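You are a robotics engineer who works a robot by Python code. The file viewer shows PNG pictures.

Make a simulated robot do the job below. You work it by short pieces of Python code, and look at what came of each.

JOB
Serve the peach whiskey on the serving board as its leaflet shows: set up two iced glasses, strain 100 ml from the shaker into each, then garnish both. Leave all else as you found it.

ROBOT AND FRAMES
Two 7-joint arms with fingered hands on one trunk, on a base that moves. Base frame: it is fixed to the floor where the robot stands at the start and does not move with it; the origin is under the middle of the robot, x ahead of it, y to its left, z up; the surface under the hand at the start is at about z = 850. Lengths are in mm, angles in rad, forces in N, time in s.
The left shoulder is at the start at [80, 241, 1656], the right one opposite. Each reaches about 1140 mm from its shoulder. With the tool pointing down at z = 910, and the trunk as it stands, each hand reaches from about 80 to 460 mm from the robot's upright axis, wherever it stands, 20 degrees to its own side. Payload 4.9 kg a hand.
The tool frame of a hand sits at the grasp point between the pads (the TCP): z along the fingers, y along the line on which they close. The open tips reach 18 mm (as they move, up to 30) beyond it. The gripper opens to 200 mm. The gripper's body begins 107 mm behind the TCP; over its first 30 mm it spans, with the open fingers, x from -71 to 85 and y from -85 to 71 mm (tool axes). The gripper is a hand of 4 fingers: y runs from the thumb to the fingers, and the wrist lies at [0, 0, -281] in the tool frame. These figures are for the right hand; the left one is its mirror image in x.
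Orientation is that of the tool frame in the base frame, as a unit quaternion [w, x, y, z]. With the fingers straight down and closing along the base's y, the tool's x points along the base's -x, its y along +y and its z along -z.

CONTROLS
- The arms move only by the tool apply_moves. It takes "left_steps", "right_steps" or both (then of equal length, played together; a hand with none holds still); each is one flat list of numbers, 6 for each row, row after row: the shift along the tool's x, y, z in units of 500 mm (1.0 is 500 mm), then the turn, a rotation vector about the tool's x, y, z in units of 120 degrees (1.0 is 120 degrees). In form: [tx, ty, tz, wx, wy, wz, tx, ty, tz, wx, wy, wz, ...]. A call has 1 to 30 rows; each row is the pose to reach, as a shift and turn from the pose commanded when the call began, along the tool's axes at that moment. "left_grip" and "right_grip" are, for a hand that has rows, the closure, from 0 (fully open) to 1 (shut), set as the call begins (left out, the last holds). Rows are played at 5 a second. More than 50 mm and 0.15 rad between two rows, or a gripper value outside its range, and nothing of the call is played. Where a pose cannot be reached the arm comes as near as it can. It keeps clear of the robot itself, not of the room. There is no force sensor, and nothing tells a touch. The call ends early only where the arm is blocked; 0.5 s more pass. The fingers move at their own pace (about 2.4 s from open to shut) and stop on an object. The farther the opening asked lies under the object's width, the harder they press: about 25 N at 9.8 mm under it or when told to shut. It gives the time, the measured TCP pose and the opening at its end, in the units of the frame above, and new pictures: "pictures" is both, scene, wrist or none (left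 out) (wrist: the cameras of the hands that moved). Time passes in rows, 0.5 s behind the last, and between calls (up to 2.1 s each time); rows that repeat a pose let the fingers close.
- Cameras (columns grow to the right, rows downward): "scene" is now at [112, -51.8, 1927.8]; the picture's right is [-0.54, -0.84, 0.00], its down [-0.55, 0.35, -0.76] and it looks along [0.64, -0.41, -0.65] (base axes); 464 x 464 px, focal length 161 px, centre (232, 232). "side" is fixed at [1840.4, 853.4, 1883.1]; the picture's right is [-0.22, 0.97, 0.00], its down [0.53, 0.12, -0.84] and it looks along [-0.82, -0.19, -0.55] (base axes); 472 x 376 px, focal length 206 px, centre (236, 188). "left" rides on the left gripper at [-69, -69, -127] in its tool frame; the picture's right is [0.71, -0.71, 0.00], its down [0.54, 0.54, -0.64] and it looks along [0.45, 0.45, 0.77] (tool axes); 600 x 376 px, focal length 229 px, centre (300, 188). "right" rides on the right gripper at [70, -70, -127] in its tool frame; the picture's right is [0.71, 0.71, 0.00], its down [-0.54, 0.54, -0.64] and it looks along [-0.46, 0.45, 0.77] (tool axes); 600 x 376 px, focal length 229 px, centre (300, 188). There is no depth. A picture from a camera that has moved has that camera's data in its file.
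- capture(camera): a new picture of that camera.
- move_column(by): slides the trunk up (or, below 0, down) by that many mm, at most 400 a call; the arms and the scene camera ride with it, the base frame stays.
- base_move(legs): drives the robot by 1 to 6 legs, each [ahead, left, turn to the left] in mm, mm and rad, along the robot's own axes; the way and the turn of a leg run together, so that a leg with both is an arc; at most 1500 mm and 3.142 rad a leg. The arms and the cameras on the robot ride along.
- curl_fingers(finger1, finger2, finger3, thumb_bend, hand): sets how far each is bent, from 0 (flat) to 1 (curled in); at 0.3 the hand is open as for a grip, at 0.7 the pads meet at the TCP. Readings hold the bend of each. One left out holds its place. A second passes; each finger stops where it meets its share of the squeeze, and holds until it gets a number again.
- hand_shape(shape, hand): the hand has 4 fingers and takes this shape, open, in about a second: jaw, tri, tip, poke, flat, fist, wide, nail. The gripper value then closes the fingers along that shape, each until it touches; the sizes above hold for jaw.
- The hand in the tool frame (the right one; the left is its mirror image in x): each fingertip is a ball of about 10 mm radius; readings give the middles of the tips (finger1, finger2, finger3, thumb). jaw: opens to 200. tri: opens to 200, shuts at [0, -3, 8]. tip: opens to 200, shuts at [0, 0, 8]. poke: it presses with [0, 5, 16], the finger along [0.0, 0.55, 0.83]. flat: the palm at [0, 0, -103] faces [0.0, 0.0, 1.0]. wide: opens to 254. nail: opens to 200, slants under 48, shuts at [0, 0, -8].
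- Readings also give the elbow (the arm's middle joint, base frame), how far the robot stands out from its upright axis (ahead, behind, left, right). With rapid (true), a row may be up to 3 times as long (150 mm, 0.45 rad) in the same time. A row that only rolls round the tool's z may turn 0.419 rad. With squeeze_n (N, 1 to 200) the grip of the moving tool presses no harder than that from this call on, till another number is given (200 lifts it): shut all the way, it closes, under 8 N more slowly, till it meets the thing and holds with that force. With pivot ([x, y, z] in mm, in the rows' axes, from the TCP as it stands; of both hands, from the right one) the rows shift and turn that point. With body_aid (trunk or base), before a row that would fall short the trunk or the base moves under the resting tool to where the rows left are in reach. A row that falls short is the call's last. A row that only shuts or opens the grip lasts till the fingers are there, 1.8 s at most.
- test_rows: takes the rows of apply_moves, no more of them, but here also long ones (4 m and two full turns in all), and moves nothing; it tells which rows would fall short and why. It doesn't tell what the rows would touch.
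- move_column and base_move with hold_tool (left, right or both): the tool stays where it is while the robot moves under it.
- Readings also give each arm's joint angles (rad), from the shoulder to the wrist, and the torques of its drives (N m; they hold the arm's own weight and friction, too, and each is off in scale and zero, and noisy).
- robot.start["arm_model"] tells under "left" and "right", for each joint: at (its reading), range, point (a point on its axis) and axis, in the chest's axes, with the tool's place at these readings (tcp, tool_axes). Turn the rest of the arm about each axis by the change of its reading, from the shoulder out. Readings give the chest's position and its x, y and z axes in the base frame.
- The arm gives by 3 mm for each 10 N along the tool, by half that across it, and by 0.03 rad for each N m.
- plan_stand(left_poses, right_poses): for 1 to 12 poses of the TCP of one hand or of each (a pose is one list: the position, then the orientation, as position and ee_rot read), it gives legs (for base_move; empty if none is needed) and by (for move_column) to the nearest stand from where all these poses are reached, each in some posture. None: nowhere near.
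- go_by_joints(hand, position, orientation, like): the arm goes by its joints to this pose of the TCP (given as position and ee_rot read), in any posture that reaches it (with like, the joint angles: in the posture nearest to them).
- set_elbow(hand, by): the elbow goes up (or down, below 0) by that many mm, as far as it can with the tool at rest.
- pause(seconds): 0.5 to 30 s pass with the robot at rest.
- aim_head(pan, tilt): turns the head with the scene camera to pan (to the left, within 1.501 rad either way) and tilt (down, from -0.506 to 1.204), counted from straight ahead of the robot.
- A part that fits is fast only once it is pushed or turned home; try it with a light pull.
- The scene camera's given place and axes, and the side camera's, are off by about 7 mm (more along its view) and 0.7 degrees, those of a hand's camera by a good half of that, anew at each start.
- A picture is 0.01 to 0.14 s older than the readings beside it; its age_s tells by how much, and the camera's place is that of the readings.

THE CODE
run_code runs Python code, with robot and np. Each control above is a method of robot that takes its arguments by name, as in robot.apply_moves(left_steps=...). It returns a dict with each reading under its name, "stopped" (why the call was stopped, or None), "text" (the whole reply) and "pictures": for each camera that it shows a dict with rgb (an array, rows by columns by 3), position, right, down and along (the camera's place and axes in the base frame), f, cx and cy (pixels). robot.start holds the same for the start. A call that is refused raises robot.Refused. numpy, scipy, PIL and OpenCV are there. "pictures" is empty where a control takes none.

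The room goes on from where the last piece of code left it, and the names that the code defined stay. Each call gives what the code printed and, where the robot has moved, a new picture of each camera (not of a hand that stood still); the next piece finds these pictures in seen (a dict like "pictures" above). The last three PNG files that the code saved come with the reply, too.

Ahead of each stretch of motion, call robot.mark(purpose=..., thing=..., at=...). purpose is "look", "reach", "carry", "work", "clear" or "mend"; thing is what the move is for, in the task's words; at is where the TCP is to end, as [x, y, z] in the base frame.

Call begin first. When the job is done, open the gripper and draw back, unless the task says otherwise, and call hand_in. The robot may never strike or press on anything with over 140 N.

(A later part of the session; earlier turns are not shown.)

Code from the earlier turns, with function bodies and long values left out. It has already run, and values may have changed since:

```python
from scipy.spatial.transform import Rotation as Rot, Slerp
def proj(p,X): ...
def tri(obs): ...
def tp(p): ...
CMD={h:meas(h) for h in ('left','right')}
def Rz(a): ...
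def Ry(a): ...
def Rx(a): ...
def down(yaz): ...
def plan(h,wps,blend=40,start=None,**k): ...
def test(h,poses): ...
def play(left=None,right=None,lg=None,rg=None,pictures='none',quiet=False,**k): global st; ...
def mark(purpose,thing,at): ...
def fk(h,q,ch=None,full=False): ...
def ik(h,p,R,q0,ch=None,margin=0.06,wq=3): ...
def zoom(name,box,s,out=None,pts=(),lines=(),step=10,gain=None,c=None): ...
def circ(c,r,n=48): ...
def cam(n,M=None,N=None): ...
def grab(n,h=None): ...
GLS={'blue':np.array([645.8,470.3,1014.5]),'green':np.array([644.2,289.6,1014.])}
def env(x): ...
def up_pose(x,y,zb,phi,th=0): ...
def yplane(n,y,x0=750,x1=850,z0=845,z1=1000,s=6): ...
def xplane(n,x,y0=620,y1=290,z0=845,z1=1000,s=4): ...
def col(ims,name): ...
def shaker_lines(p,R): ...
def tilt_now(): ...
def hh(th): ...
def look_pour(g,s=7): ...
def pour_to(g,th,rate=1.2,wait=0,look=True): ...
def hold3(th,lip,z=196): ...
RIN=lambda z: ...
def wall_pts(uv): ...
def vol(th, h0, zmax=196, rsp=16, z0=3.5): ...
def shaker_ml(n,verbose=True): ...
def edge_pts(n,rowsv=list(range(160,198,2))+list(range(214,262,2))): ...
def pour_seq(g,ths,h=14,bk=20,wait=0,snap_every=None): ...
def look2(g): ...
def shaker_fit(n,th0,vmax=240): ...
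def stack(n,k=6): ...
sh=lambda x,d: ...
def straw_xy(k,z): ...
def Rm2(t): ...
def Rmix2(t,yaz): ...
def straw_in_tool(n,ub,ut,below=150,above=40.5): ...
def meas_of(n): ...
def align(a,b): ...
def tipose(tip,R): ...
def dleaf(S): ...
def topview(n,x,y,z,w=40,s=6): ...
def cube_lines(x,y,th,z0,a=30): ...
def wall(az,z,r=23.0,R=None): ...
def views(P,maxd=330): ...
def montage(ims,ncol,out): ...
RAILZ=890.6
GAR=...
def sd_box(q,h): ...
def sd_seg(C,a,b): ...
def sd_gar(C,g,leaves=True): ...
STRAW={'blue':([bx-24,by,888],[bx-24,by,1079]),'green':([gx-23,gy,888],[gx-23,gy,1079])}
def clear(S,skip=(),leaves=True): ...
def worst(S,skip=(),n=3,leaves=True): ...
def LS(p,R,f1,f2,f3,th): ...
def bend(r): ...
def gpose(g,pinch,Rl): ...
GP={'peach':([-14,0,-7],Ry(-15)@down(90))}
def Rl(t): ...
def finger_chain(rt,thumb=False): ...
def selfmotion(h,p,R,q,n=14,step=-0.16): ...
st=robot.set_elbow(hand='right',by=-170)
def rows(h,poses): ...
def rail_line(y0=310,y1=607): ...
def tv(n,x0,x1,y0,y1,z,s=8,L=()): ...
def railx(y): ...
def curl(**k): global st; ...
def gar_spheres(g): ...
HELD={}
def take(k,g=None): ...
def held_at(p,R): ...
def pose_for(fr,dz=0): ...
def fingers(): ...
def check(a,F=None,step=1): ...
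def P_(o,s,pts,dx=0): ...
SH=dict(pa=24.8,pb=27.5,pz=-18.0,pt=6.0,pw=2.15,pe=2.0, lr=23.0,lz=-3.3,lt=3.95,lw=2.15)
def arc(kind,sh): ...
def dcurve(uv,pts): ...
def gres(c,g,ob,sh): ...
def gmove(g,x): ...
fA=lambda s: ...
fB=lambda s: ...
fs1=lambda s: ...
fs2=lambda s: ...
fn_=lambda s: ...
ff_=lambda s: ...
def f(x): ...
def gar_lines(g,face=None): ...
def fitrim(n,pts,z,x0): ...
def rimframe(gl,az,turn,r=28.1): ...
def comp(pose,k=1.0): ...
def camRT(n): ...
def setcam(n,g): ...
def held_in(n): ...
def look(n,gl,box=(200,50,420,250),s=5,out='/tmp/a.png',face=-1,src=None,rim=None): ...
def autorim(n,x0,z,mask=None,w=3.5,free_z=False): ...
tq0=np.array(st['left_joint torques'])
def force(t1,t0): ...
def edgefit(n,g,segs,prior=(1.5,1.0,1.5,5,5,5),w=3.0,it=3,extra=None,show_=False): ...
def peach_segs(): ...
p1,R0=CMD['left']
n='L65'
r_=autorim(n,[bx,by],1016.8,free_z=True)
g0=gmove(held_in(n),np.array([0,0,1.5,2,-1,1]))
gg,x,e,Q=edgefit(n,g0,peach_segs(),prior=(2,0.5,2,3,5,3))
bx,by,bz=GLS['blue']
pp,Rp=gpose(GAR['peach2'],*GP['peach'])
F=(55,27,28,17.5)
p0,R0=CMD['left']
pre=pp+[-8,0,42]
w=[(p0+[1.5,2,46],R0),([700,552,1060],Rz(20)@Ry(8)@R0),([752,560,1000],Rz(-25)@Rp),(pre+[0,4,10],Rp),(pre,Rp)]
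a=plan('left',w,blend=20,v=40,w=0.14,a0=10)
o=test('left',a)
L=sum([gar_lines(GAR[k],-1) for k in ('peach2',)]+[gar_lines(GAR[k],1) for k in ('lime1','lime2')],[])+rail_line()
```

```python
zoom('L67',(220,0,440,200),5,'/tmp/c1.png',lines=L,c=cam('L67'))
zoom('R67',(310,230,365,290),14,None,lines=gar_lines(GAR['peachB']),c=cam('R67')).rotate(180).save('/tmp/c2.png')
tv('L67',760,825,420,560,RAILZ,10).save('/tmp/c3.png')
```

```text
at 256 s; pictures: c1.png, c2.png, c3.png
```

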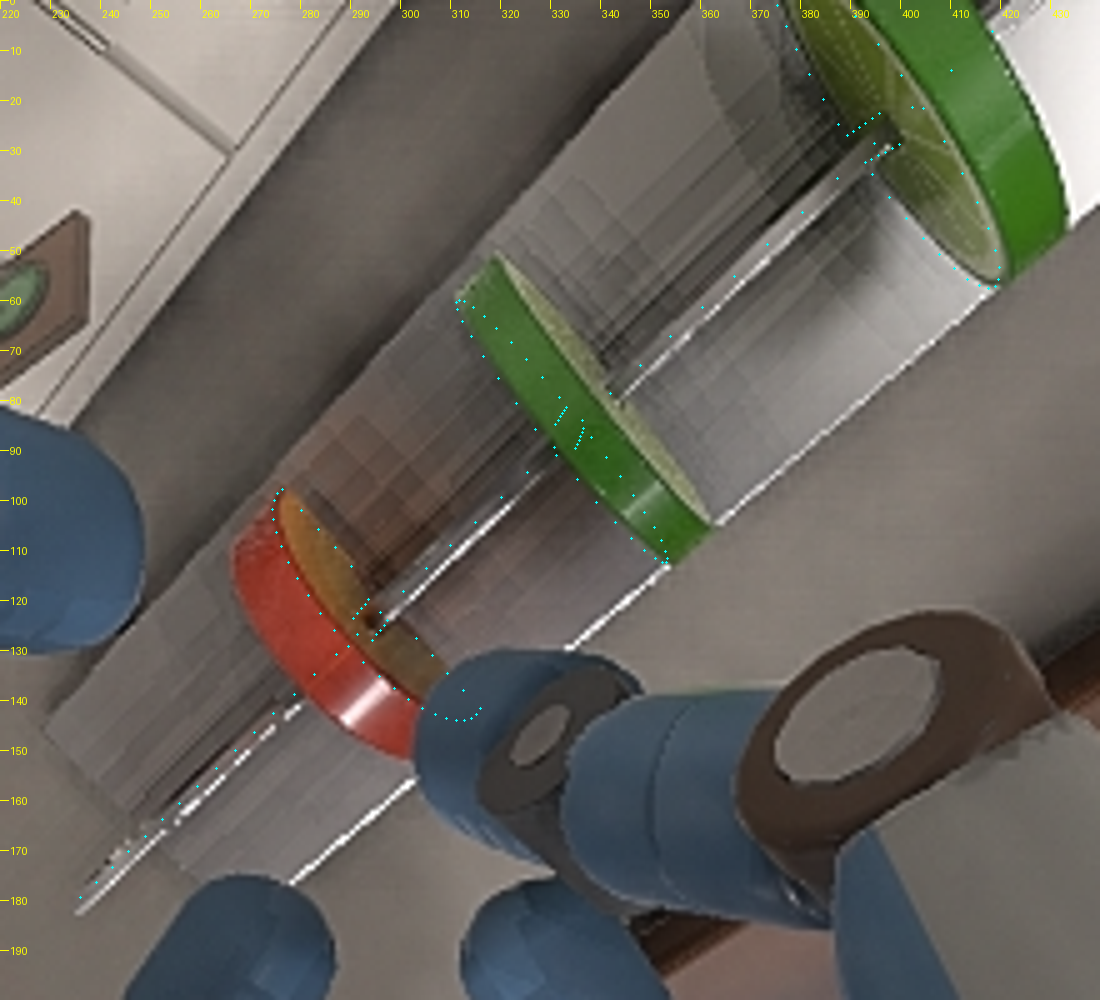

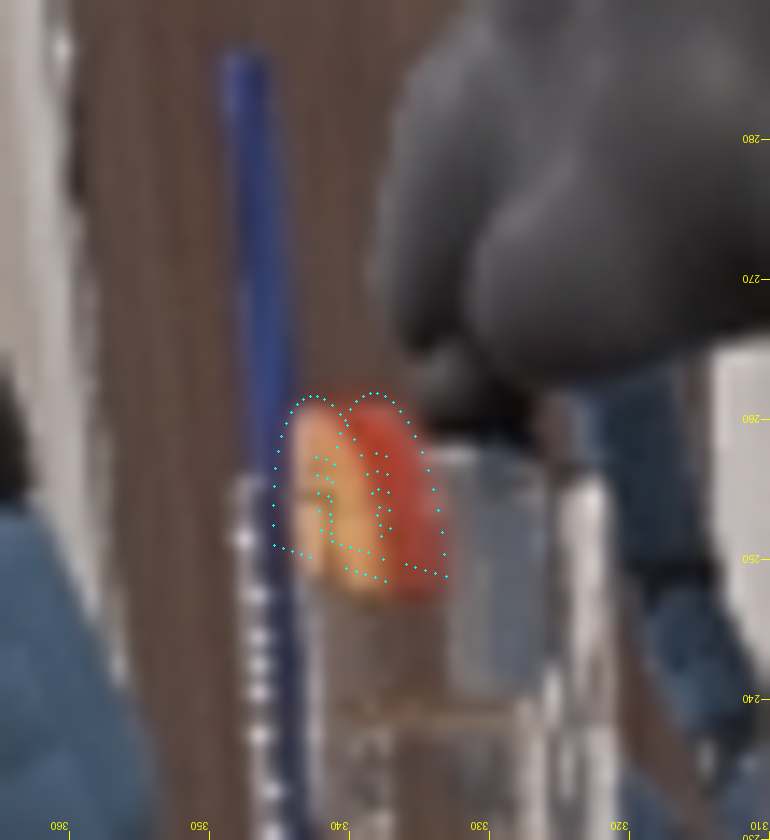

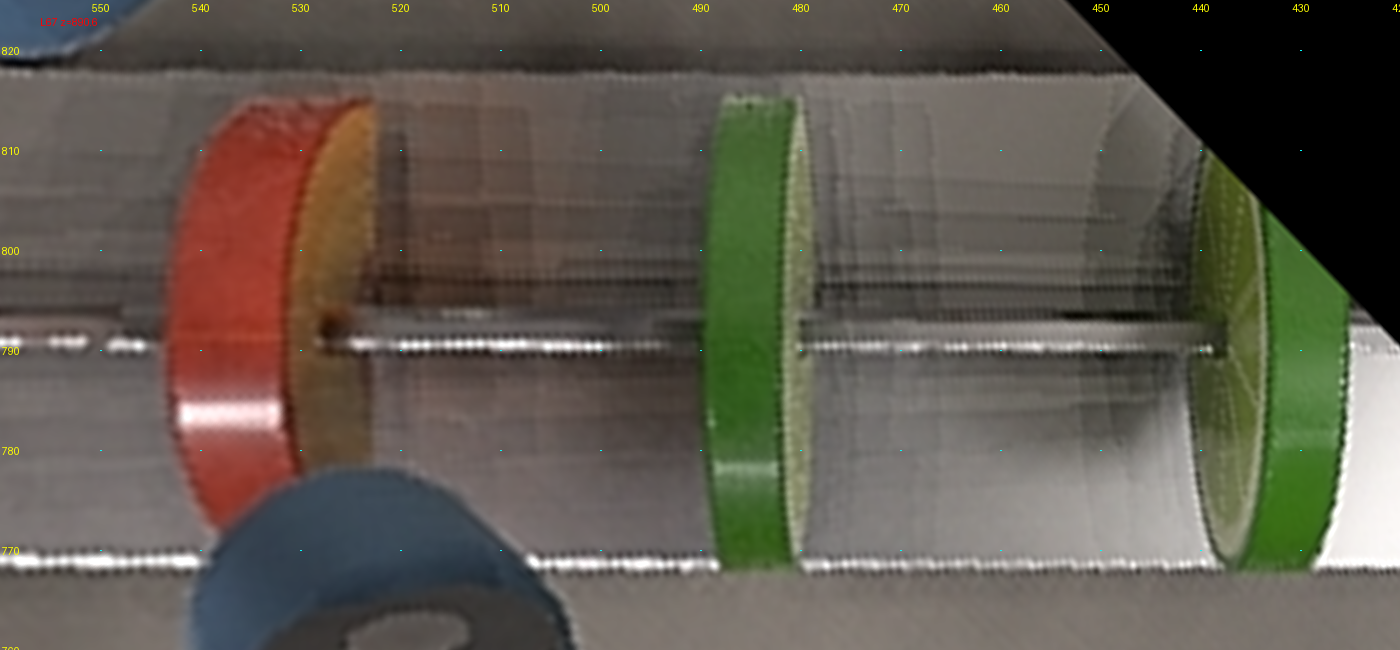

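```python
SH['lt']=3.55
for k,y in (('peach2',533.6),('lime1',483.6),('lime2',433.7),('mint1',383.7),('mint2',333.7)): GAR[k]['S']=np.array([railx(y)-0.2,y,RAILZ])
pp,Rp=gpose(GAR['peach2'],[-13.8,-1.4,-7.8],GP['peach'][1])
tgt=comp((pp,Rp),0.7)
a=plan('left',[(tgt[0]+[-2,0.5,20],Rp),tgt],blend=8,v=16,a0=10,a1=6);check(a)
play(left=a,pictures='wrist');grab('L68')
curl(f2=6,th=11.5);grab('L69')
L=sum([gar_lines(GAR[k],-1) for k in ('peach2','lime1')],[])+rail_line()
montage([zoom(n,(240,50,400,200),5.5,None,lines=L,c=cam(n)) for n in ('L68','L69')],2,'/tmp/d1.png')
```

```text
[770. 532. 926.] peach2 15.1 blue 19.5 | 
[773. 533. 913.] peach2 5.5 rail 11.4 | 
[774. 532. 902.] peach2 2.1 rail 4.3 | 
[775. 532. 894.] peach2 2.3 rail 3.2 | 
[775. 532. 890.] lime1 1.2 peach2 2.4 | 
left at [776.1 531.6 890.7] err [ 0.6 -0.5  0.7] rot err(deg) [ 0.2  0.4 -0. ] open 42.3 fingers q [0.23, 0.04, -0.38, 1.52, -0.02, -1.3, 1.71] elbow [ 294.2  589.1 1210.2] t 256.9
curl None [[-55.0, -0.4, 8.1], [-0.6, 17.4, 7.9], [27.8, -0.4, 7.4], [1.2, -13.3, 8.5]] [0.52, 0.67, 0.63, 0.69] open 41.5 t 258.2
at 258 s; pictures: scene, left, side, d1.png
```

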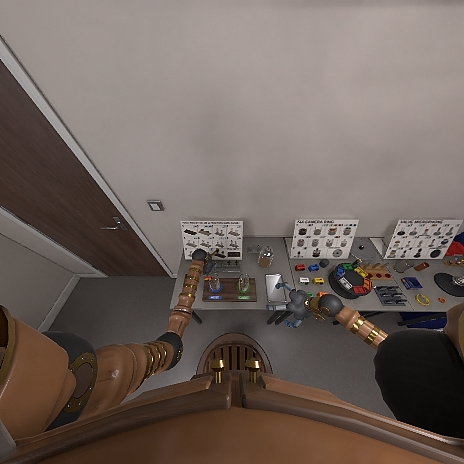

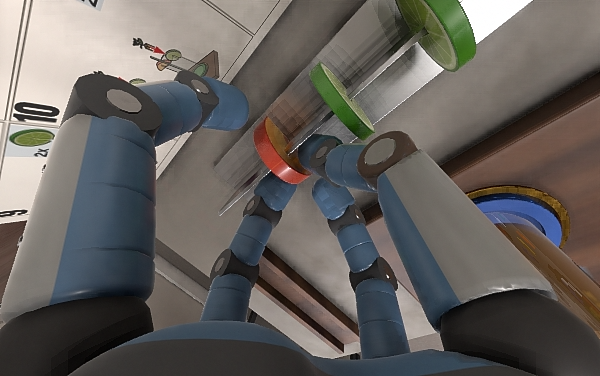

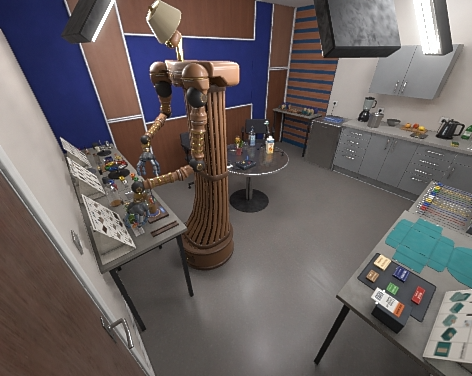

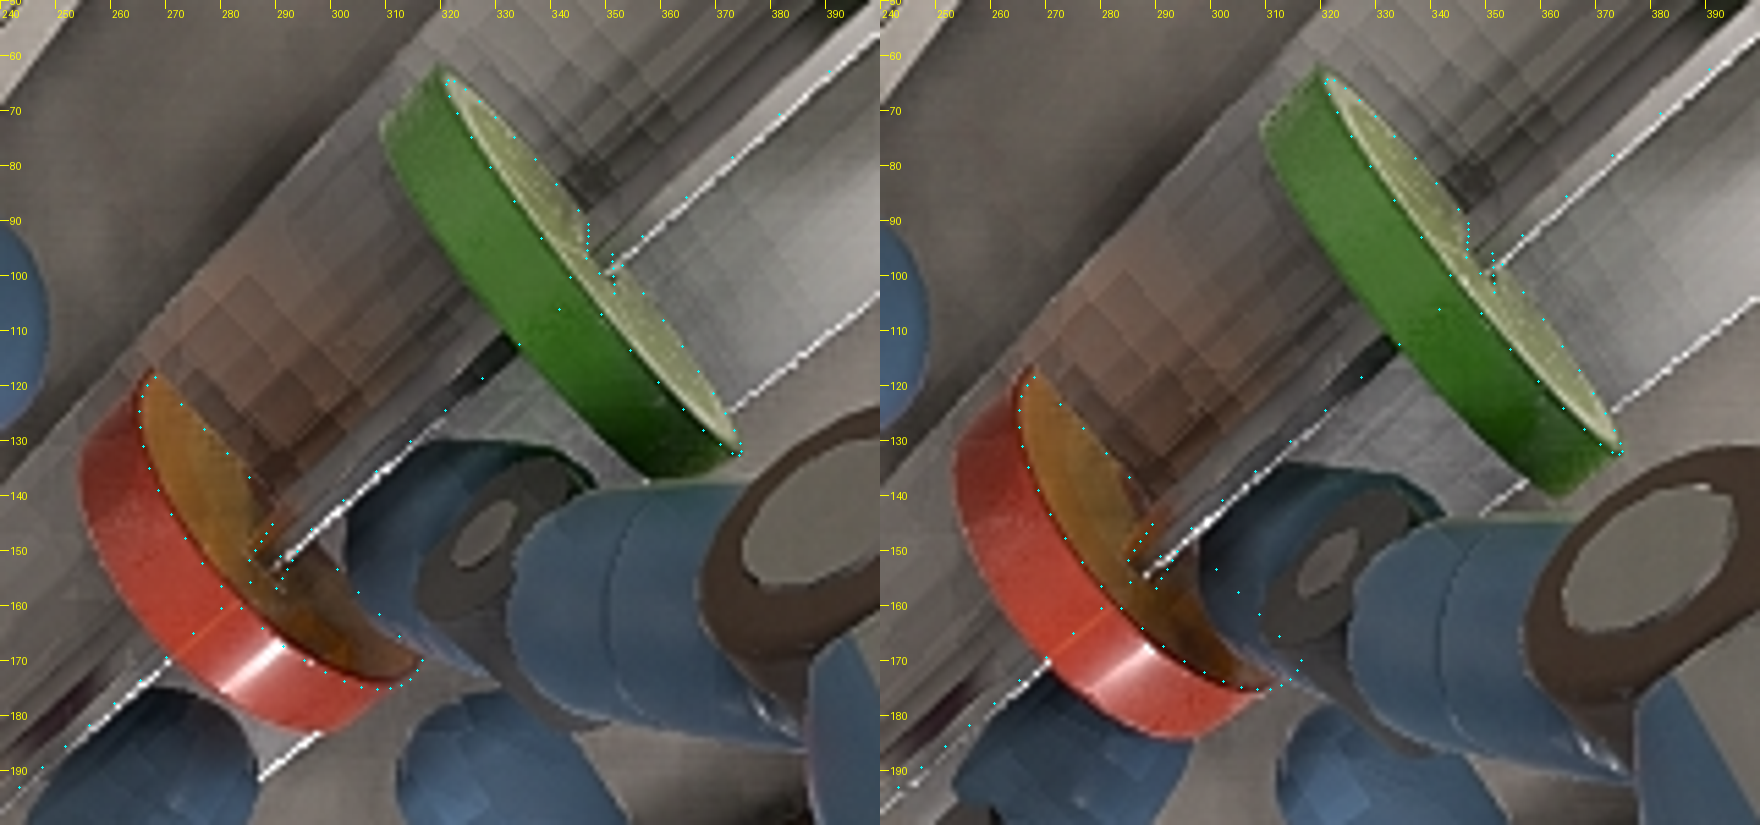

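```python
st=robot.pause(seconds=0.5);st.setdefault('pictures',{});print(st['left_fingertips'],st['left_bend'],st['time']);grab('L70')
montage([zoom(n,(240,100,350,200),8,None,lines=L,c=cam(n)) for n in ('L69','L70')],2,'/tmp/d2.png')
```

```text
[[-55.0, -0.4, 8.1], [0.7, 16.3, 8.7], [27.8, -0.4, 7.4], [0.1, -12.0, 9.2]] [0.52, 0.67, 0.63, 0.69] 259.0
at 259 s; pictures: scene, side, d2.png
```

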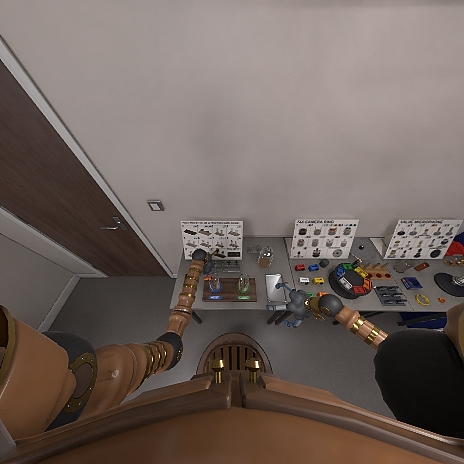

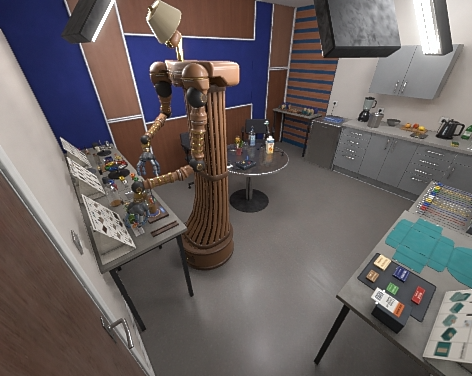

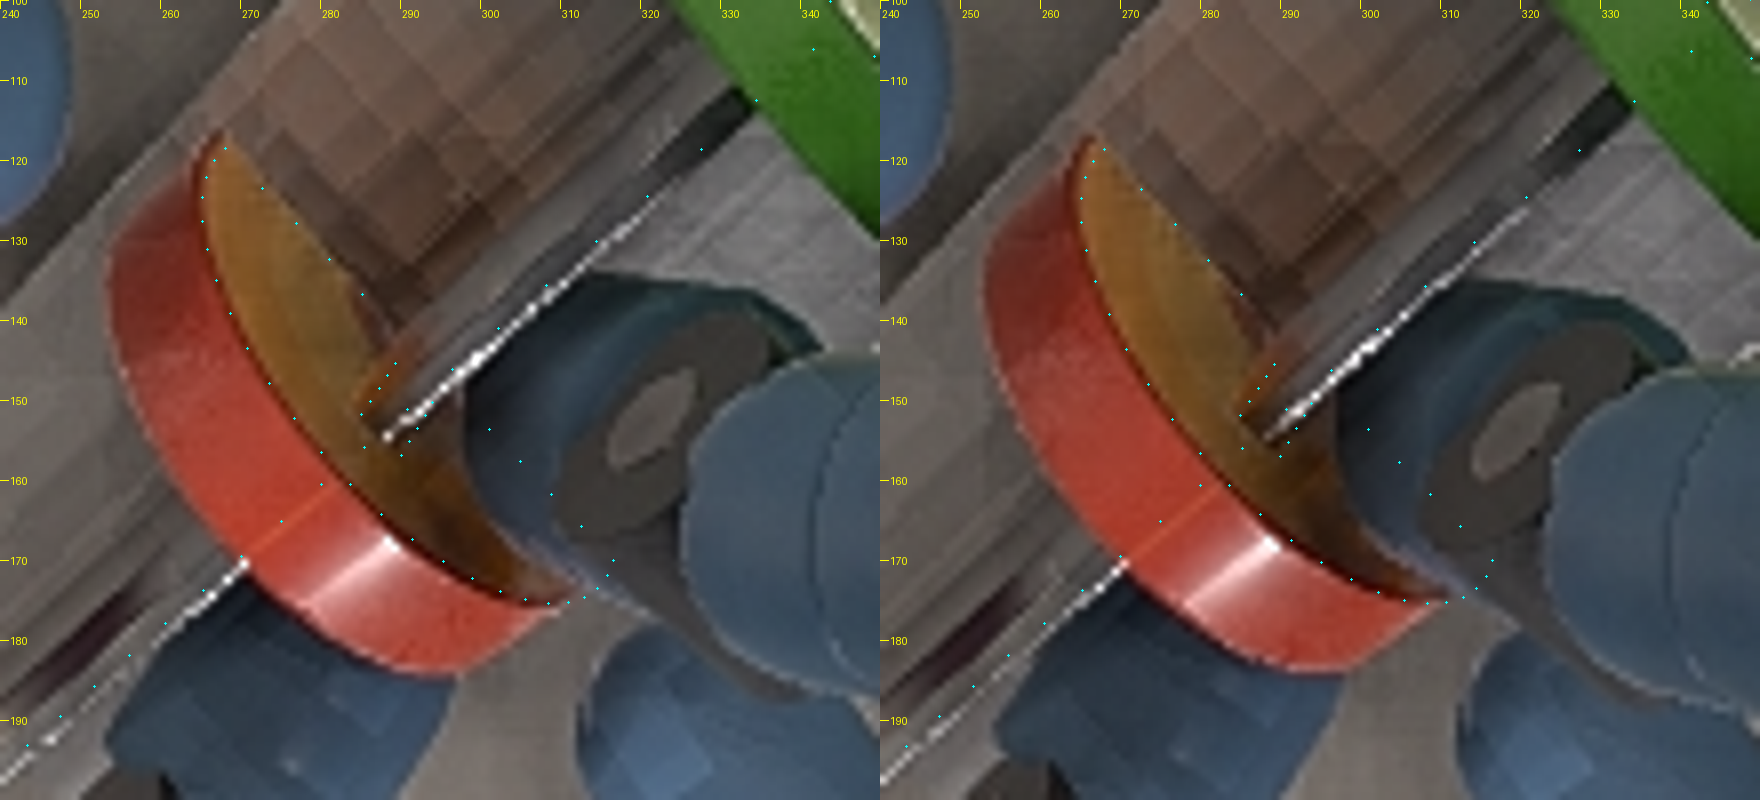

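```python
g,x,e,Q=edgefit('L70',GAR['peach2'],peach_segs(),prior=(1.5,0.7,0.7,2,2,2));print(np.round(x,1),e)
take('peach2',g);setcam('L70',g)
GLS['green']=(644.3,290.2,1016.0);gx,gy,gz=GLS['green']
p0,R0=CMD['left'];ph,Rh=pose_for(rimframe('green',90,-90),24)
w=[(p0+[0,0,45],R0),([785,490,1010],Rz(-18)@R0),([755,385,1062],Rz(-62)@R0),(ph+[42,6,18],Rh),(ph+[3,0,8],Rh),(ph,Rh)]
a=plan('left',w,blend=20,v=42,w=0.14,a0=9);o=test('left',a);check(a)
```

```text
[-0.3 -0.   0.7  1.1 -0.8 -0.6] 0.2433197628932613
every row is in reach
left fingertips at the last pose, as now bent (base frame): [[680.0, -172.0, 1044.0], [725.0, -139.0, 1030.0], [728.0, -107.0, 1025.0], [702.0, -122.0, 1031.0]]
[775. 532. 899.] rail 2.8 lime1 8.9 | rail 1.8
[775. 532. 916.] rail 11.9 lime1 18.0 | rail 10.8
[777. 527. 942.] lime1 27.9 peachB 30.4 | rail 35.0
[780. 512. 971.] blue 35.1 peachB 38.1 | lime1 50.1
[ 784.  494. 1002.] blue 38.9 peachB 48.4 | lime1 75.3
[ 781.  475. 1018.] blue 41.4 peachB 51.6 | lime1 90.2
[ 775.  456. 1027.] blue 42.7 peachB 54.7 | mint1 85.7
[ 770.  437. 1036.] blue 46.2 peachB 60.7 | mint1 82.8
[ 765.  418. 1045.] blue 52.1 peachB 69.4 | mint1 87.0
[ 759.  399. 1055.] blue 60.8 straw_blue 80.1 | mint1 95.7
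[ 750.  382. 1061.] blue 66.7 straw_blue 82.4 | mint2 104.4
[ 729.  369. 1060.] blue 62.0 green 72.6 | green 79.4
[ 709.  356. 1059.] green 52.0 blue 59.9 | green 52.9
[ 689.  344. 1058.] green 35.4 straw_green 51.9 | green 31.6
[ 663.  337. 1052.] green 21.9 straw_green 30.3 | green 18.6
[ 646.  334. 1046.] straw_green 14.9 green 15.7 | green 14.2
[ 642.  334. 1039.] green 10.8 straw_green 11.0 | green 8.7
at 259 s; pictures: scene, side
```

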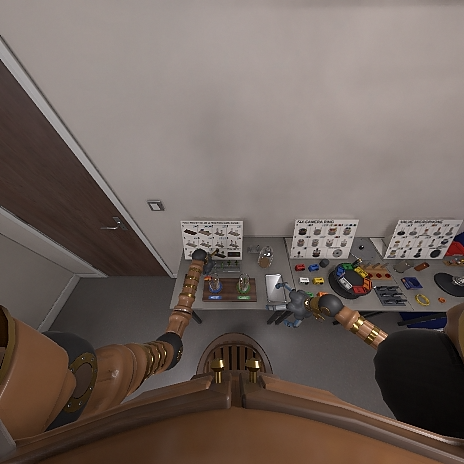

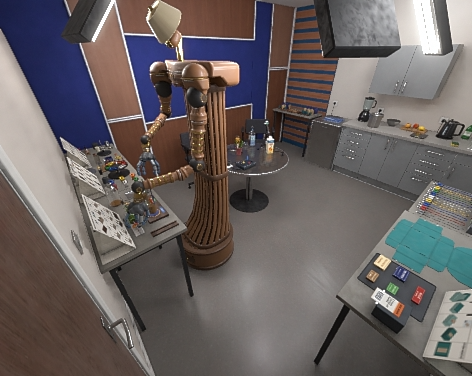

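```python
X,e=tri([(cam('L50'),251.7,292.5),(cam('R60'),303.9,285.6)]);print('green straw top',X,e)
assert abs(X[0]-621)<4 and abs(X[1]-290)<8
mark('carry','second peach slice',pose_for(rimframe('green',90,-90))[0])
play(left=a,pictures='wrist');grab('L71');grab('R71');print(st['left_fingertips'])
def assess(n,gl,turn,segs,g0=None,prior=(2,0.7,2,8,5,5),box=(220,55,330,195),rn=None,out='/tmp/e1.png',w=3.0):
    r_=autorim(n,GLS[gl][:2],GLS[gl][2],free_z=True);rim=r_[0][:3]
    gg,x,e,Q=edgefit(n,g0 or held_in(n),segs,prior=prior,w=w)
    print(n,'fit',np.round(x,1),round(e,2),'rim',r_,'\n  S-rim',gg['S']-rim,'rot',np.degrees(Rot.from_matrix(gg['R']@Rz(turn).T).as_rotvec()))
    L=gar_lines(gg)+[circ(rim,28.3)];ims=[zoom(n,box,7,None,lines=L,c=cam(n))]
    if rn:
        u,v=proj(cam(rn),gg['S']);ims.append(zoom(rn,(int(u-28),int(v-30),int(u+28),int(v+35)),14,None,lines=L,c=cam(rn)).rotate(180))
    montage(ims,2,out);return gg,rim
gg,rim=assess('L71','green',-90,peach_segs(),rn='R71')
```

```text
green straw top [ 620.3  292.3 1080.5] [array([ 0.1, -1. ]), array([0. , 1.4])]
left at [ 643.7  332.3 1038.1] err [ 1.8 -1.7 -1.3] rot err(deg) [0.1 0.3 0. ] open 41.4 fingers q [0.16, 0.02, -0.61, 1.91, 0.24, -1.82, 0.53] elbow [ 282.1  576.6 1206.3] t 262.9
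[[-55.0, -0.4, 8.1], [0.7, 16.3, 8.7], [27.8, -0.4, 7.4], [0.1, -12.0, 9.2]]
L71 fit [ 0.9 -0.9  0.6 -2.4 -1.6 -1.5] 0.33 rim (array([ 643. ,  289.6, 1016.3,   28.3]), 55, np.float64(0.295703539435613)) 
  S-rim [ 1.7 26.4 23.6] rot [-1.4  2.7 -1.5]
at 263 s; pictures: scene, left, side, e1.png
```

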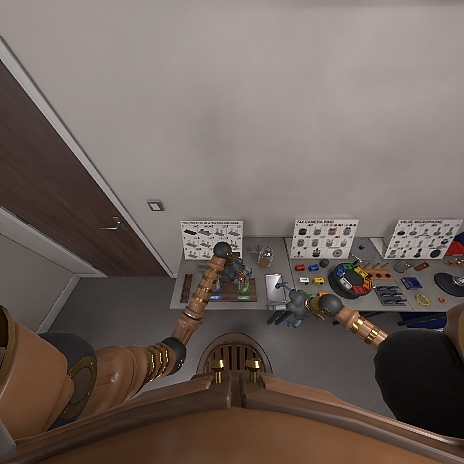

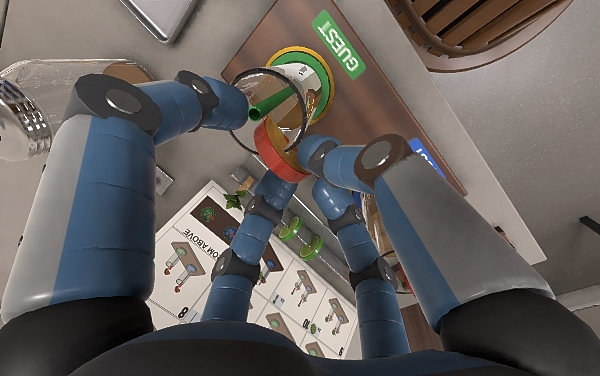

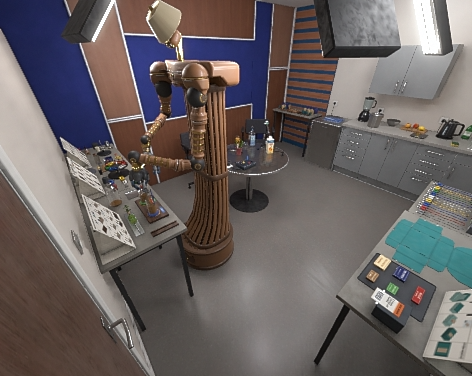

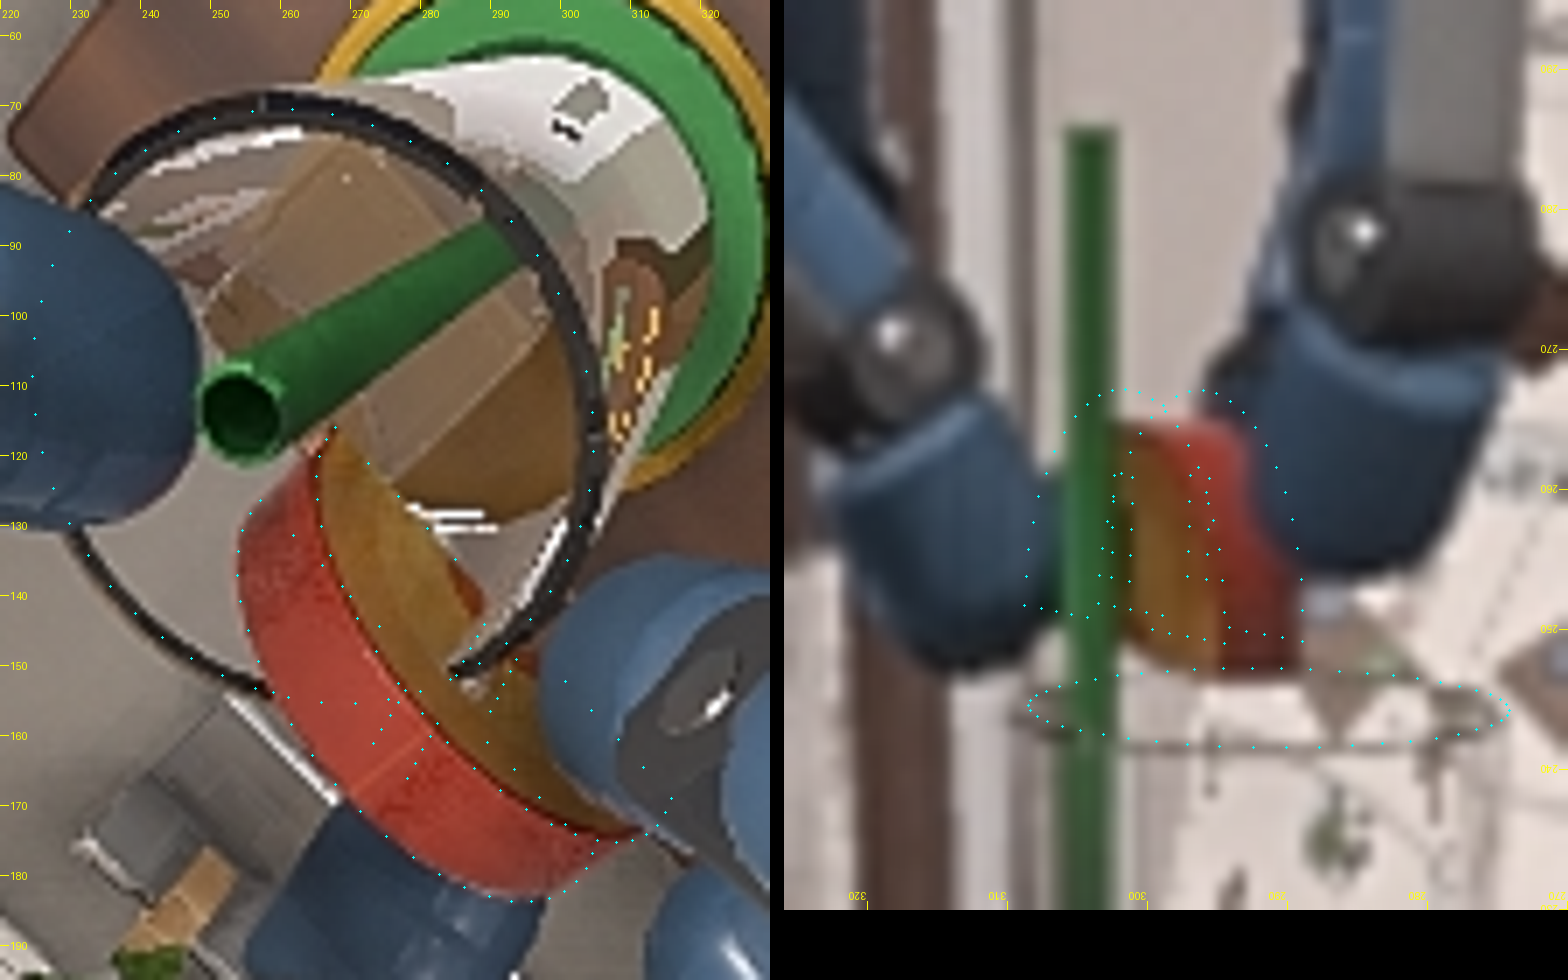

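```python
p0,R0=CMD['left'];d=np.array([-2.6,0.7,0]);tq0=np.array(st['left_joint torques'])
a=[(p0+d*k+[0,0,-z],R0) for k,z in ((0.7,1),(1,3),(1,7),(1,11.5),(1,16),(1,19.5),(1,22),(1,23))]
mark('work','second peach slice',a[-1][0])
play(left=a,pictures='wrist');grab('L72');grab('R72');print(st['left_fingertips'],force(st['left_joint torques'],tq0))
GLS['green']=(643.0,289.6,1016.3);gx,gy,gz=GLS['green'];STRAW['green']=([620.5,290,888],[619.5,291,1080])
gg,rim=assess('L72','green',-90,peach_segs(),rn='R72',out='/tmp/e2.png',prior=(2,0.4,2,5,5,4))
```

```text
left at [ 640.   334.6 1015.7] err [ 0.7 -0.1 -0.7] rot err(deg) [0.1 0.3 0. ] open 41.4 fingers q [0.16, -0.0, -0.6, 1.87, 0.23, -1.77, 0.5] elbow [ 277.5  572.1 1208.6] t 264.8
[[-55.0, -0.4, 8.1], [-0.4, 14.8, 9.4], [27.8, -0.4, 7.4], [-0.2, -12.4, 7.4]] [ 0.7  0.3 -0.3]
L72 fit [ 0.8 -0.2  0.  -1.5 -6.1 -2.2] 0.31 rim (array([ 643.9,  289.7, 1016.1,   28.3]), 51, np.float64(0.3559695399714747)) 
  S-rim [-0.6 28.5  0.3] rot [-5.8  1.7 -2.2]
at 265 s; pictures: scene, left, side, e2.png
```

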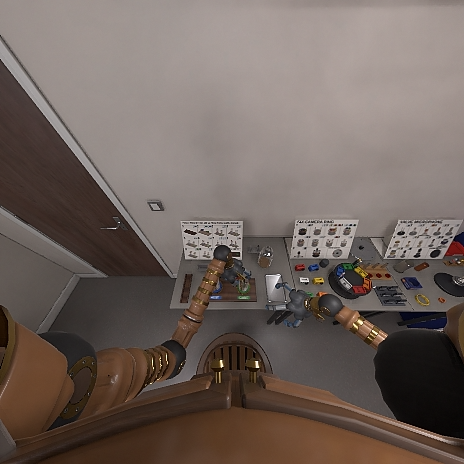

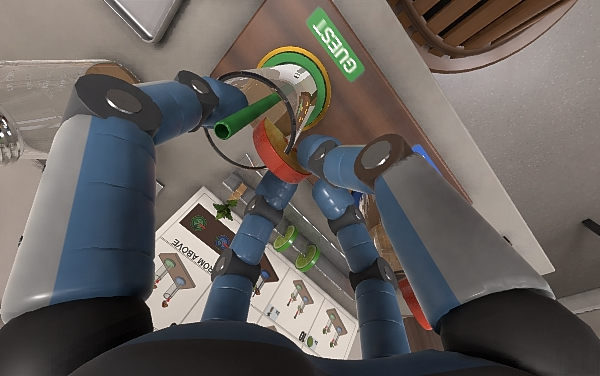

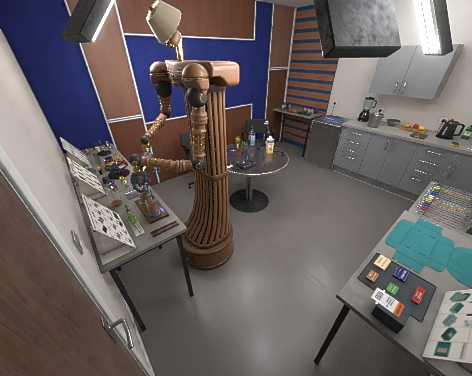

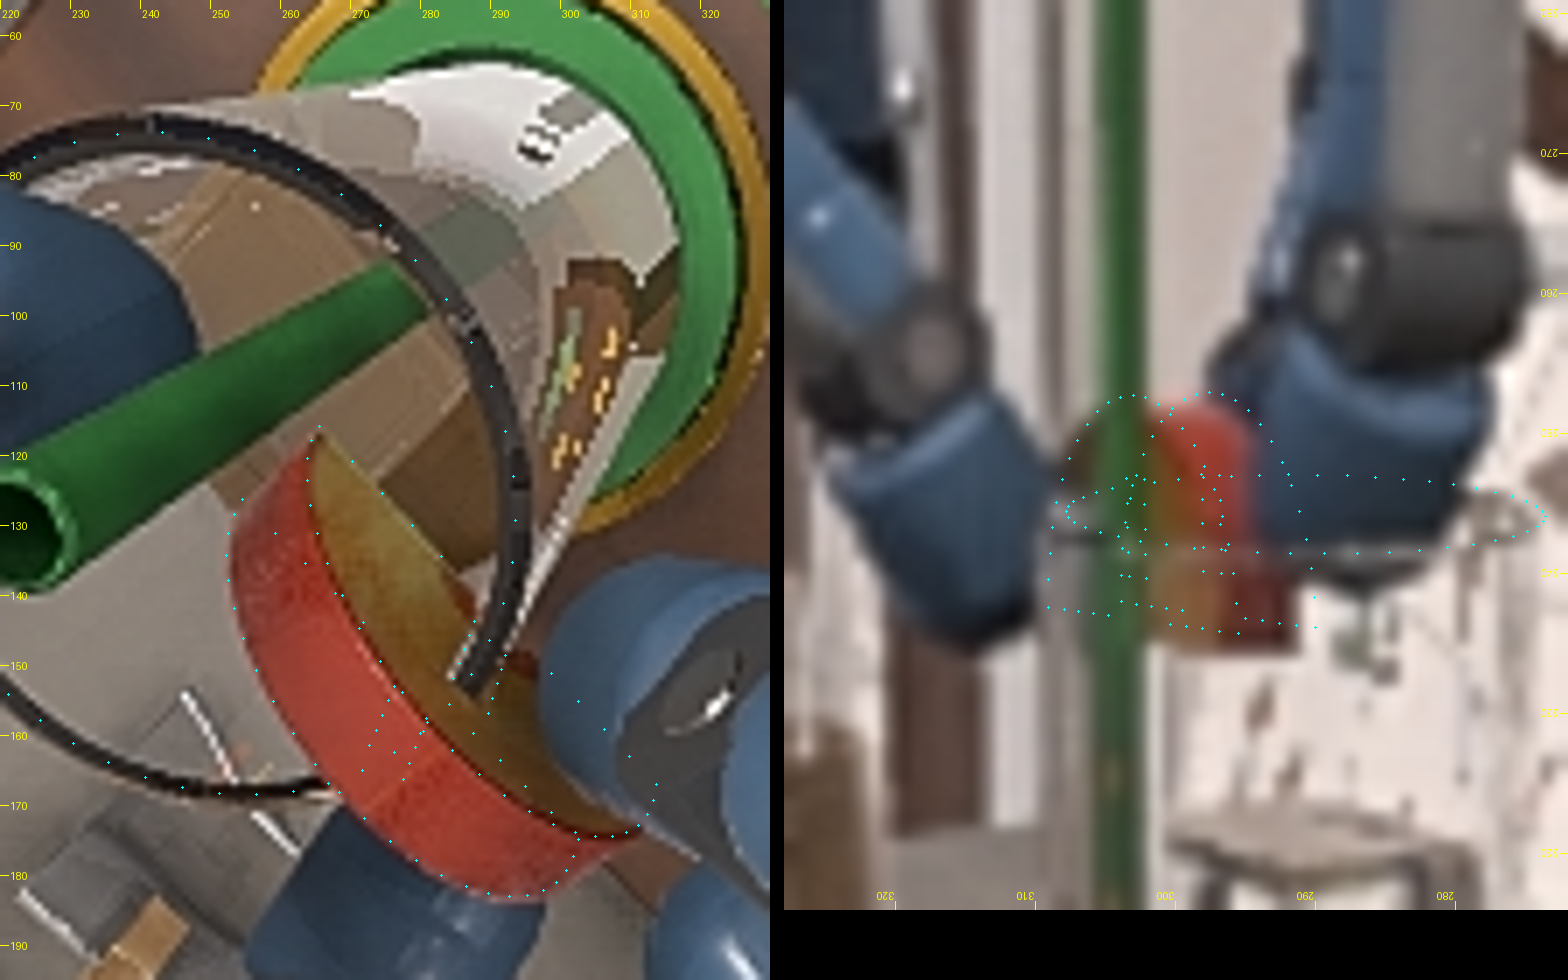

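```python
GAR['peachG']=dict(kind='peach',**rimframe('green',90,-90))
FL=(38,22,88,17.5)
sv=dict(GAR)
def elb(p,R,q0=[0.16,0,-0.5,1.8,0.2,-1.7,0.8]):
    q,e=ik('left',p,R,np.array(q0),margin=0.0);return 'q6 %.2f q4 %.2f e %.1f E%s'%(q[5],q[3],e,np.round(fk('left',q,full=True)[2][3]))
for k,gone in (('lime1',[]),('lime2',['lime1']),('mint1',['lime1','lime2']),('mint2',['lime1','lime2','mint1'])):
    for rx,ry in ((0,0),(-8,0),(-12,0),(0,10),(0,18),(0,-8)):
        p,R=gpose(GAR[k],[0,-1,13 if 'lime' in k else 10.8],Rx(rx)@Ry(ry)@down(90));S=LS(p,R,*FL)
        print(k,rx,ry,worst(S,skip=gone+[k],n=3),'| no leaves',worst(S,skip=gone+[k,'rail'],n=1,leaves=False),'|',elb(p,R,[0.2,0.1,-0.4,1.4,0,-1.3,1.8]))
for gl in GLS:
    for az,turn,z in ((-90,-90,13),(0,0,10.8)):
        for ry in (0,10):
            p,R=gpose(rimframe(gl,az,turn),[0,-1,z],Ry(ry)@down(90));print(gl,az,ry,worst(LS(p,R,*FL),n=3),'|',elb(p+[0,0,45],R,[0.16,0,-0.5,1.8,0.2,-1.7,0.4 if az else 1.9]))
```

```text
lime1 0 0 rail 2.5 lime2 9.3 blue 14.5 | no leaves lime2 9.3 | q6 -1.56 q4 1.31 e 0.0 E[ 394.  593. 1237.]
lime1 -8 0 rail -0.6 lime2 13.2 blue 15.3 | no leaves lime2 13.2 | q6 -1.53 q4 1.32 e 0.0 E[ 387.  601. 1235.]
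lime1 -12 0 rail -2.1 lime2 15.0 blue 15.7 | no leaves lime2 15.0 | q6 -1.52 q4 1.32 e 0.0 E[ 385.  605. 1234.]
lime1 0 10 rail 2.5 lime2 9.2 blue 19.8 | no leaves lime2 9.2 | q6 -1.66 q4 1.12 e 0.0 E[ 447.  589. 1261.]
lime1 0 18 rail 2.5 lime2 9.1 leaflet 13.8 | no leaves lime2 9.1 | q6 -1.70 q4 0.90 e 0.1 E[ 493.  579. 1289.]
lime1 0 -8 rail 2.5 blue 8.1 lime2 9.3 | no leaves blue 8.1 | q6 -1.45 q4 1.43 e 0.0 E[ 352.  592. 1224.]
lime2 0 0 mint1 -12.8 rail 2.5 board 24.5 | no leaves mint1 -7.5 | q6 -1.55 q4 1.27 e 0.0 E[ 407.  580. 1242.]
lime2 -8 0 mint1 -6.6 rail -0.6 blue 21.8 | no leaves mint1 0.1 | q6 -1.51 q4 1.30 e 0.0 E[ 396.  589. 1238.]
lime2 -12 0 mint1 -3.4 rail -2.1 blue 20.0 | no leaves mint1 3.7 | q6 -1.50 q4 1.30 e 0.0 E[ 392.  593. 1237.]
lime2 0 10 mint1 -8.8 rail 2.5 leaflet 24.7 | no leaves mint1 -4.2 | q6 -1.64 q4 1.07 e 0.0 E[ 458.  570. 1268.]
lime2 0 18 mint1 -8.5 rail 2.5 leaflet 14.1 | no leaves mint1 0.2 | q6 -1.67 q4 0.85 e 0.1 E[ 503.  556. 1298.]
lime2 0 -8 mint1 -9.8 rail 2.5 board 12.3 | no leaves mint1 -5.3 | q6 -1.45 q4 1.39 e 0.0 E[ 366.  582. 1228.]
mint1 0 0 mint2 -13.0 rail 0.3 board 22.3 | no leaves mint2 -9.5 | q6 -1.53 q4 1.21 e 0.0 E[ 422.  563. 1250.]
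mint1 -8 0 mint2 -8.3 rail -2.8 board 22.3 | no leaves mint2 -0.8 | q6 -1.48 q4 1.25 e 0.0 E[ 409.  575. 1243.]
mint1 -12 0 mint2 -5.0 rail -4.3 board 22.3 | no leaves mint2 3.0 | q6 -1.46 q4 1.26 e 0.0 E[ 404.  580. 1241.]
mint1 0 10 mint2 -10.4 rail 0.3 leaflet 23.8 | no leaves mint2 -5.2 | q6 -1.60 q4 1.00 e 0.0 E[ 472.  548. 1278.]
mint1 0 18 mint2 -9.7 rail 0.3 leaflet 13.3 | no leaves mint2 0.1 | q6 -1.63 q4 0.75 e 0.1 E[ 516.  527. 1312.]
mint1 0 -8 mint2 -9.7 rail 0.3 board 10.1 | no leaves mint2 -6.5 | q6 -1.43 q4 1.33 e 0.0 E[ 383.  570. 1234.]
mint2 0 0 rail 0.3 board 22.3 green 30.4 | no leaves board 22.3 | q6 -1.50 q4 1.14 e 0.0 E[ 439.  542. 1260.]
mint2 -8 0 rail -2.8 board 22.3 green 32.4 | no leaves board 22.3 | q6 -1.45 q4 1.19 e 0.0 E[ 425.  558. 1251.]
mint2 -12 0 rail -4.3 board 22.3 table 31.3 | no leaves board 22.3 | q6 -1.43 q4 1.20 e 0.0 E[ 418.  564. 1248.]
mint2 0 10 rail 0.3 leaflet 24.1 table 29.3 | no leaves leaflet 24.1 | q6 -1.57 q4 0.91 e 0.1 E[ 486.  521. 1291.]
mint2 0 18 rail 0.3 leaflet 13.6 table 24.2 | no leaves leaflet 13.6 | q6 -1.57 q4 0.62 e 0.1 E[ 531.  494. 1333.]
mint2 0 -8 rail 0.3 board 10.1 table 23.7 | no leaves board 10.1 | q6 -1.42 q4 1.27 e 0.0 E[ 403.  553. 1242.]
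blue -90 0 blue 3.1 peachB 7.3 straw_blue 15.4 | q6 -2.01 q4 2.04 e 9.7 E[ 273.  577. 1210.]
blue -90 10 blue 3.1 straw_blue 15.7 peachB 17.9 | q6 -1.99 q4 1.98 e 0.2 E[ 253.  448. 1232.]
blue 0 0 blue 1.0 peachB 11.9 straw_blue 23.4 | q6 -2.01 q4 1.98 e 0.3 E[ 329.  655. 1223.]
blue 0 10 blue 1.0 peachB 11.9 straw_blue 16.9 | q6 -2.01 q4 1.85 e 0.1 E[ 409.  725. 1266.]
green -90 0 green 3.1 peachG 7.3 straw_green 16.3 | q6 -1.99 q4 1.80 e 0.0 E[ 371.  547. 1231.]
green -90 10 green 3.1 straw_green 16.6 peachG 17.9 | q6 -2.01 q4 1.70 e 0.2 E[ 481.  586. 1281.]
green 0 0 green 1.0 peachG 11.9 straw_green 22.8 | q6 -1.98 q4 1.78 e 0.0 E[ 378.  553. 1233.]
green 0 10 green 1.0 peachG 11.9 straw_green 16.3 | q6 -2.01 q4 1.65 e 0.1 E[ 447.  585. 1261.]
at 265 s; pictures: none, as the robot has not moved
```

```python
p0,R0=CMD['left'];FL=(55,22,72,17.5)
for dz in (-2,10,30,60): print(dz,worst(LS(p0+[0.7,0,dz],R0,*FL),n=4))
p,R=gpose(rimframe('blue',-90,-90),[0,-1,13],Ry(10)@down(90));print(worst(LS(p,R,*FL),n=4))
p,R=gpose(GAR['lime1'],[0,-1,13],Ry(10)@down(90));print(worst(LS(p,R,*FL),n=5))
assert min(clear(LS(p0+[0.7,0,-2],R0,*FL),skip=['peachG']).values())>3
mark('work','second peach slice',p0+[0,0,-2.2])
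play(left=[(p0+[0,0,-2.2],R0)],pictures='wrist');grab('L73');print(force(st['left_joint torques'],tq0))
HELD.clear()
mark('clear','second peach slice',p0+[0,0,88])
curl(f2=22,th=17.5,f3=72);grab('L74');grab('R74')
Lg=gar_lines(GAR['peachG'])+[circ(GLS['green'],28.3)]
montage([zoom('L73',(220,55,330,195),6,None,lines=Lg,c=cam('L73')),zoom('L74',(220,55,330,195),6,None,lines=Lg,c=cam('L74')),zoom('R74',(272,215,328,280),12,None,lines=Lg,c=cam('R74')).rotate(180)],3,'/tmp/e3.png')
```

```text
-2 peachG 2.6 green 5.8 blue 8.8 straw_green 10.7
10 peachG 2.6 green 7.4 straw_green 10.8 blue 13.2
30 peachG 9.9 straw_green 11.0 green 17.8 blue 22.7
60 straw_green 11.2 peachG 35.7 straw_blue 35.8 blue 42.5
blue 3.1 peachB 8.2 straw_blue 15.7 peachG 27.1
rail 2.5 lime1 4.7 lime2 9.2 leaflet 11.8 mint1 25.7
left at [ 640.6  335.1 1014.9] err [1.3 0.4 0.7] rot err(deg) [0.1 0.3 0. ] open 41.4 fingers q [0.16, -0.01, -0.6, 1.87, 0.23, -1.77, 0.5] elbow [ 277.5  572.1 1208.6] t 265.3
[0.6 0.3 1.8]
curl None [[-55.0, -0.4, 8.1], [-0.1, 21.9, 9.1], [39.1, 0.2, 8.2], [0.1, -17.3, 8.1]] [0.52, 0.65, 0.59, 0.67] open 42.5 t 266.6
at 267 s; pictures: scene, side
```

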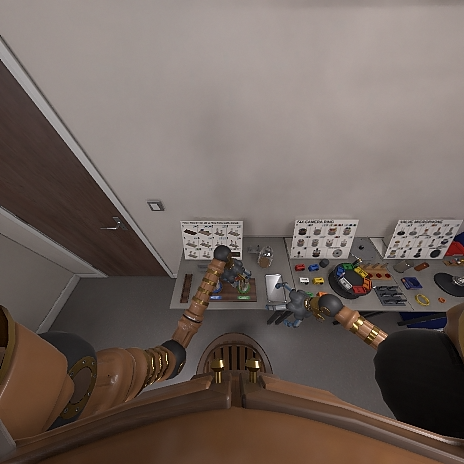

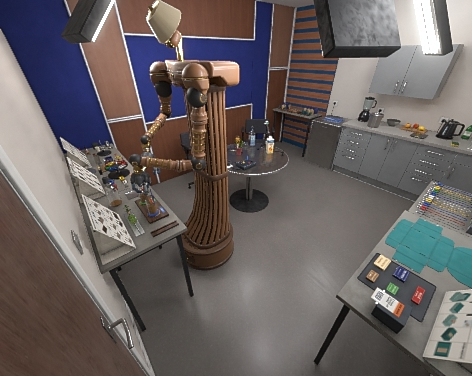

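```python
montage([zoom('L73',(220,55,330,195),5.9,None,lines=Lg,c=cam('L73')),zoom('L74',(220,55,330,195),5.9,None,lines=Lg,c=cam('L74')),zoom('R74',(272,215,328,280),11.5,None,lines=Lg,c=cam('R74')).rotate(180)],3,'/tmp/e3.png')
```

```text
at 267 s; pictures: e3.png
```

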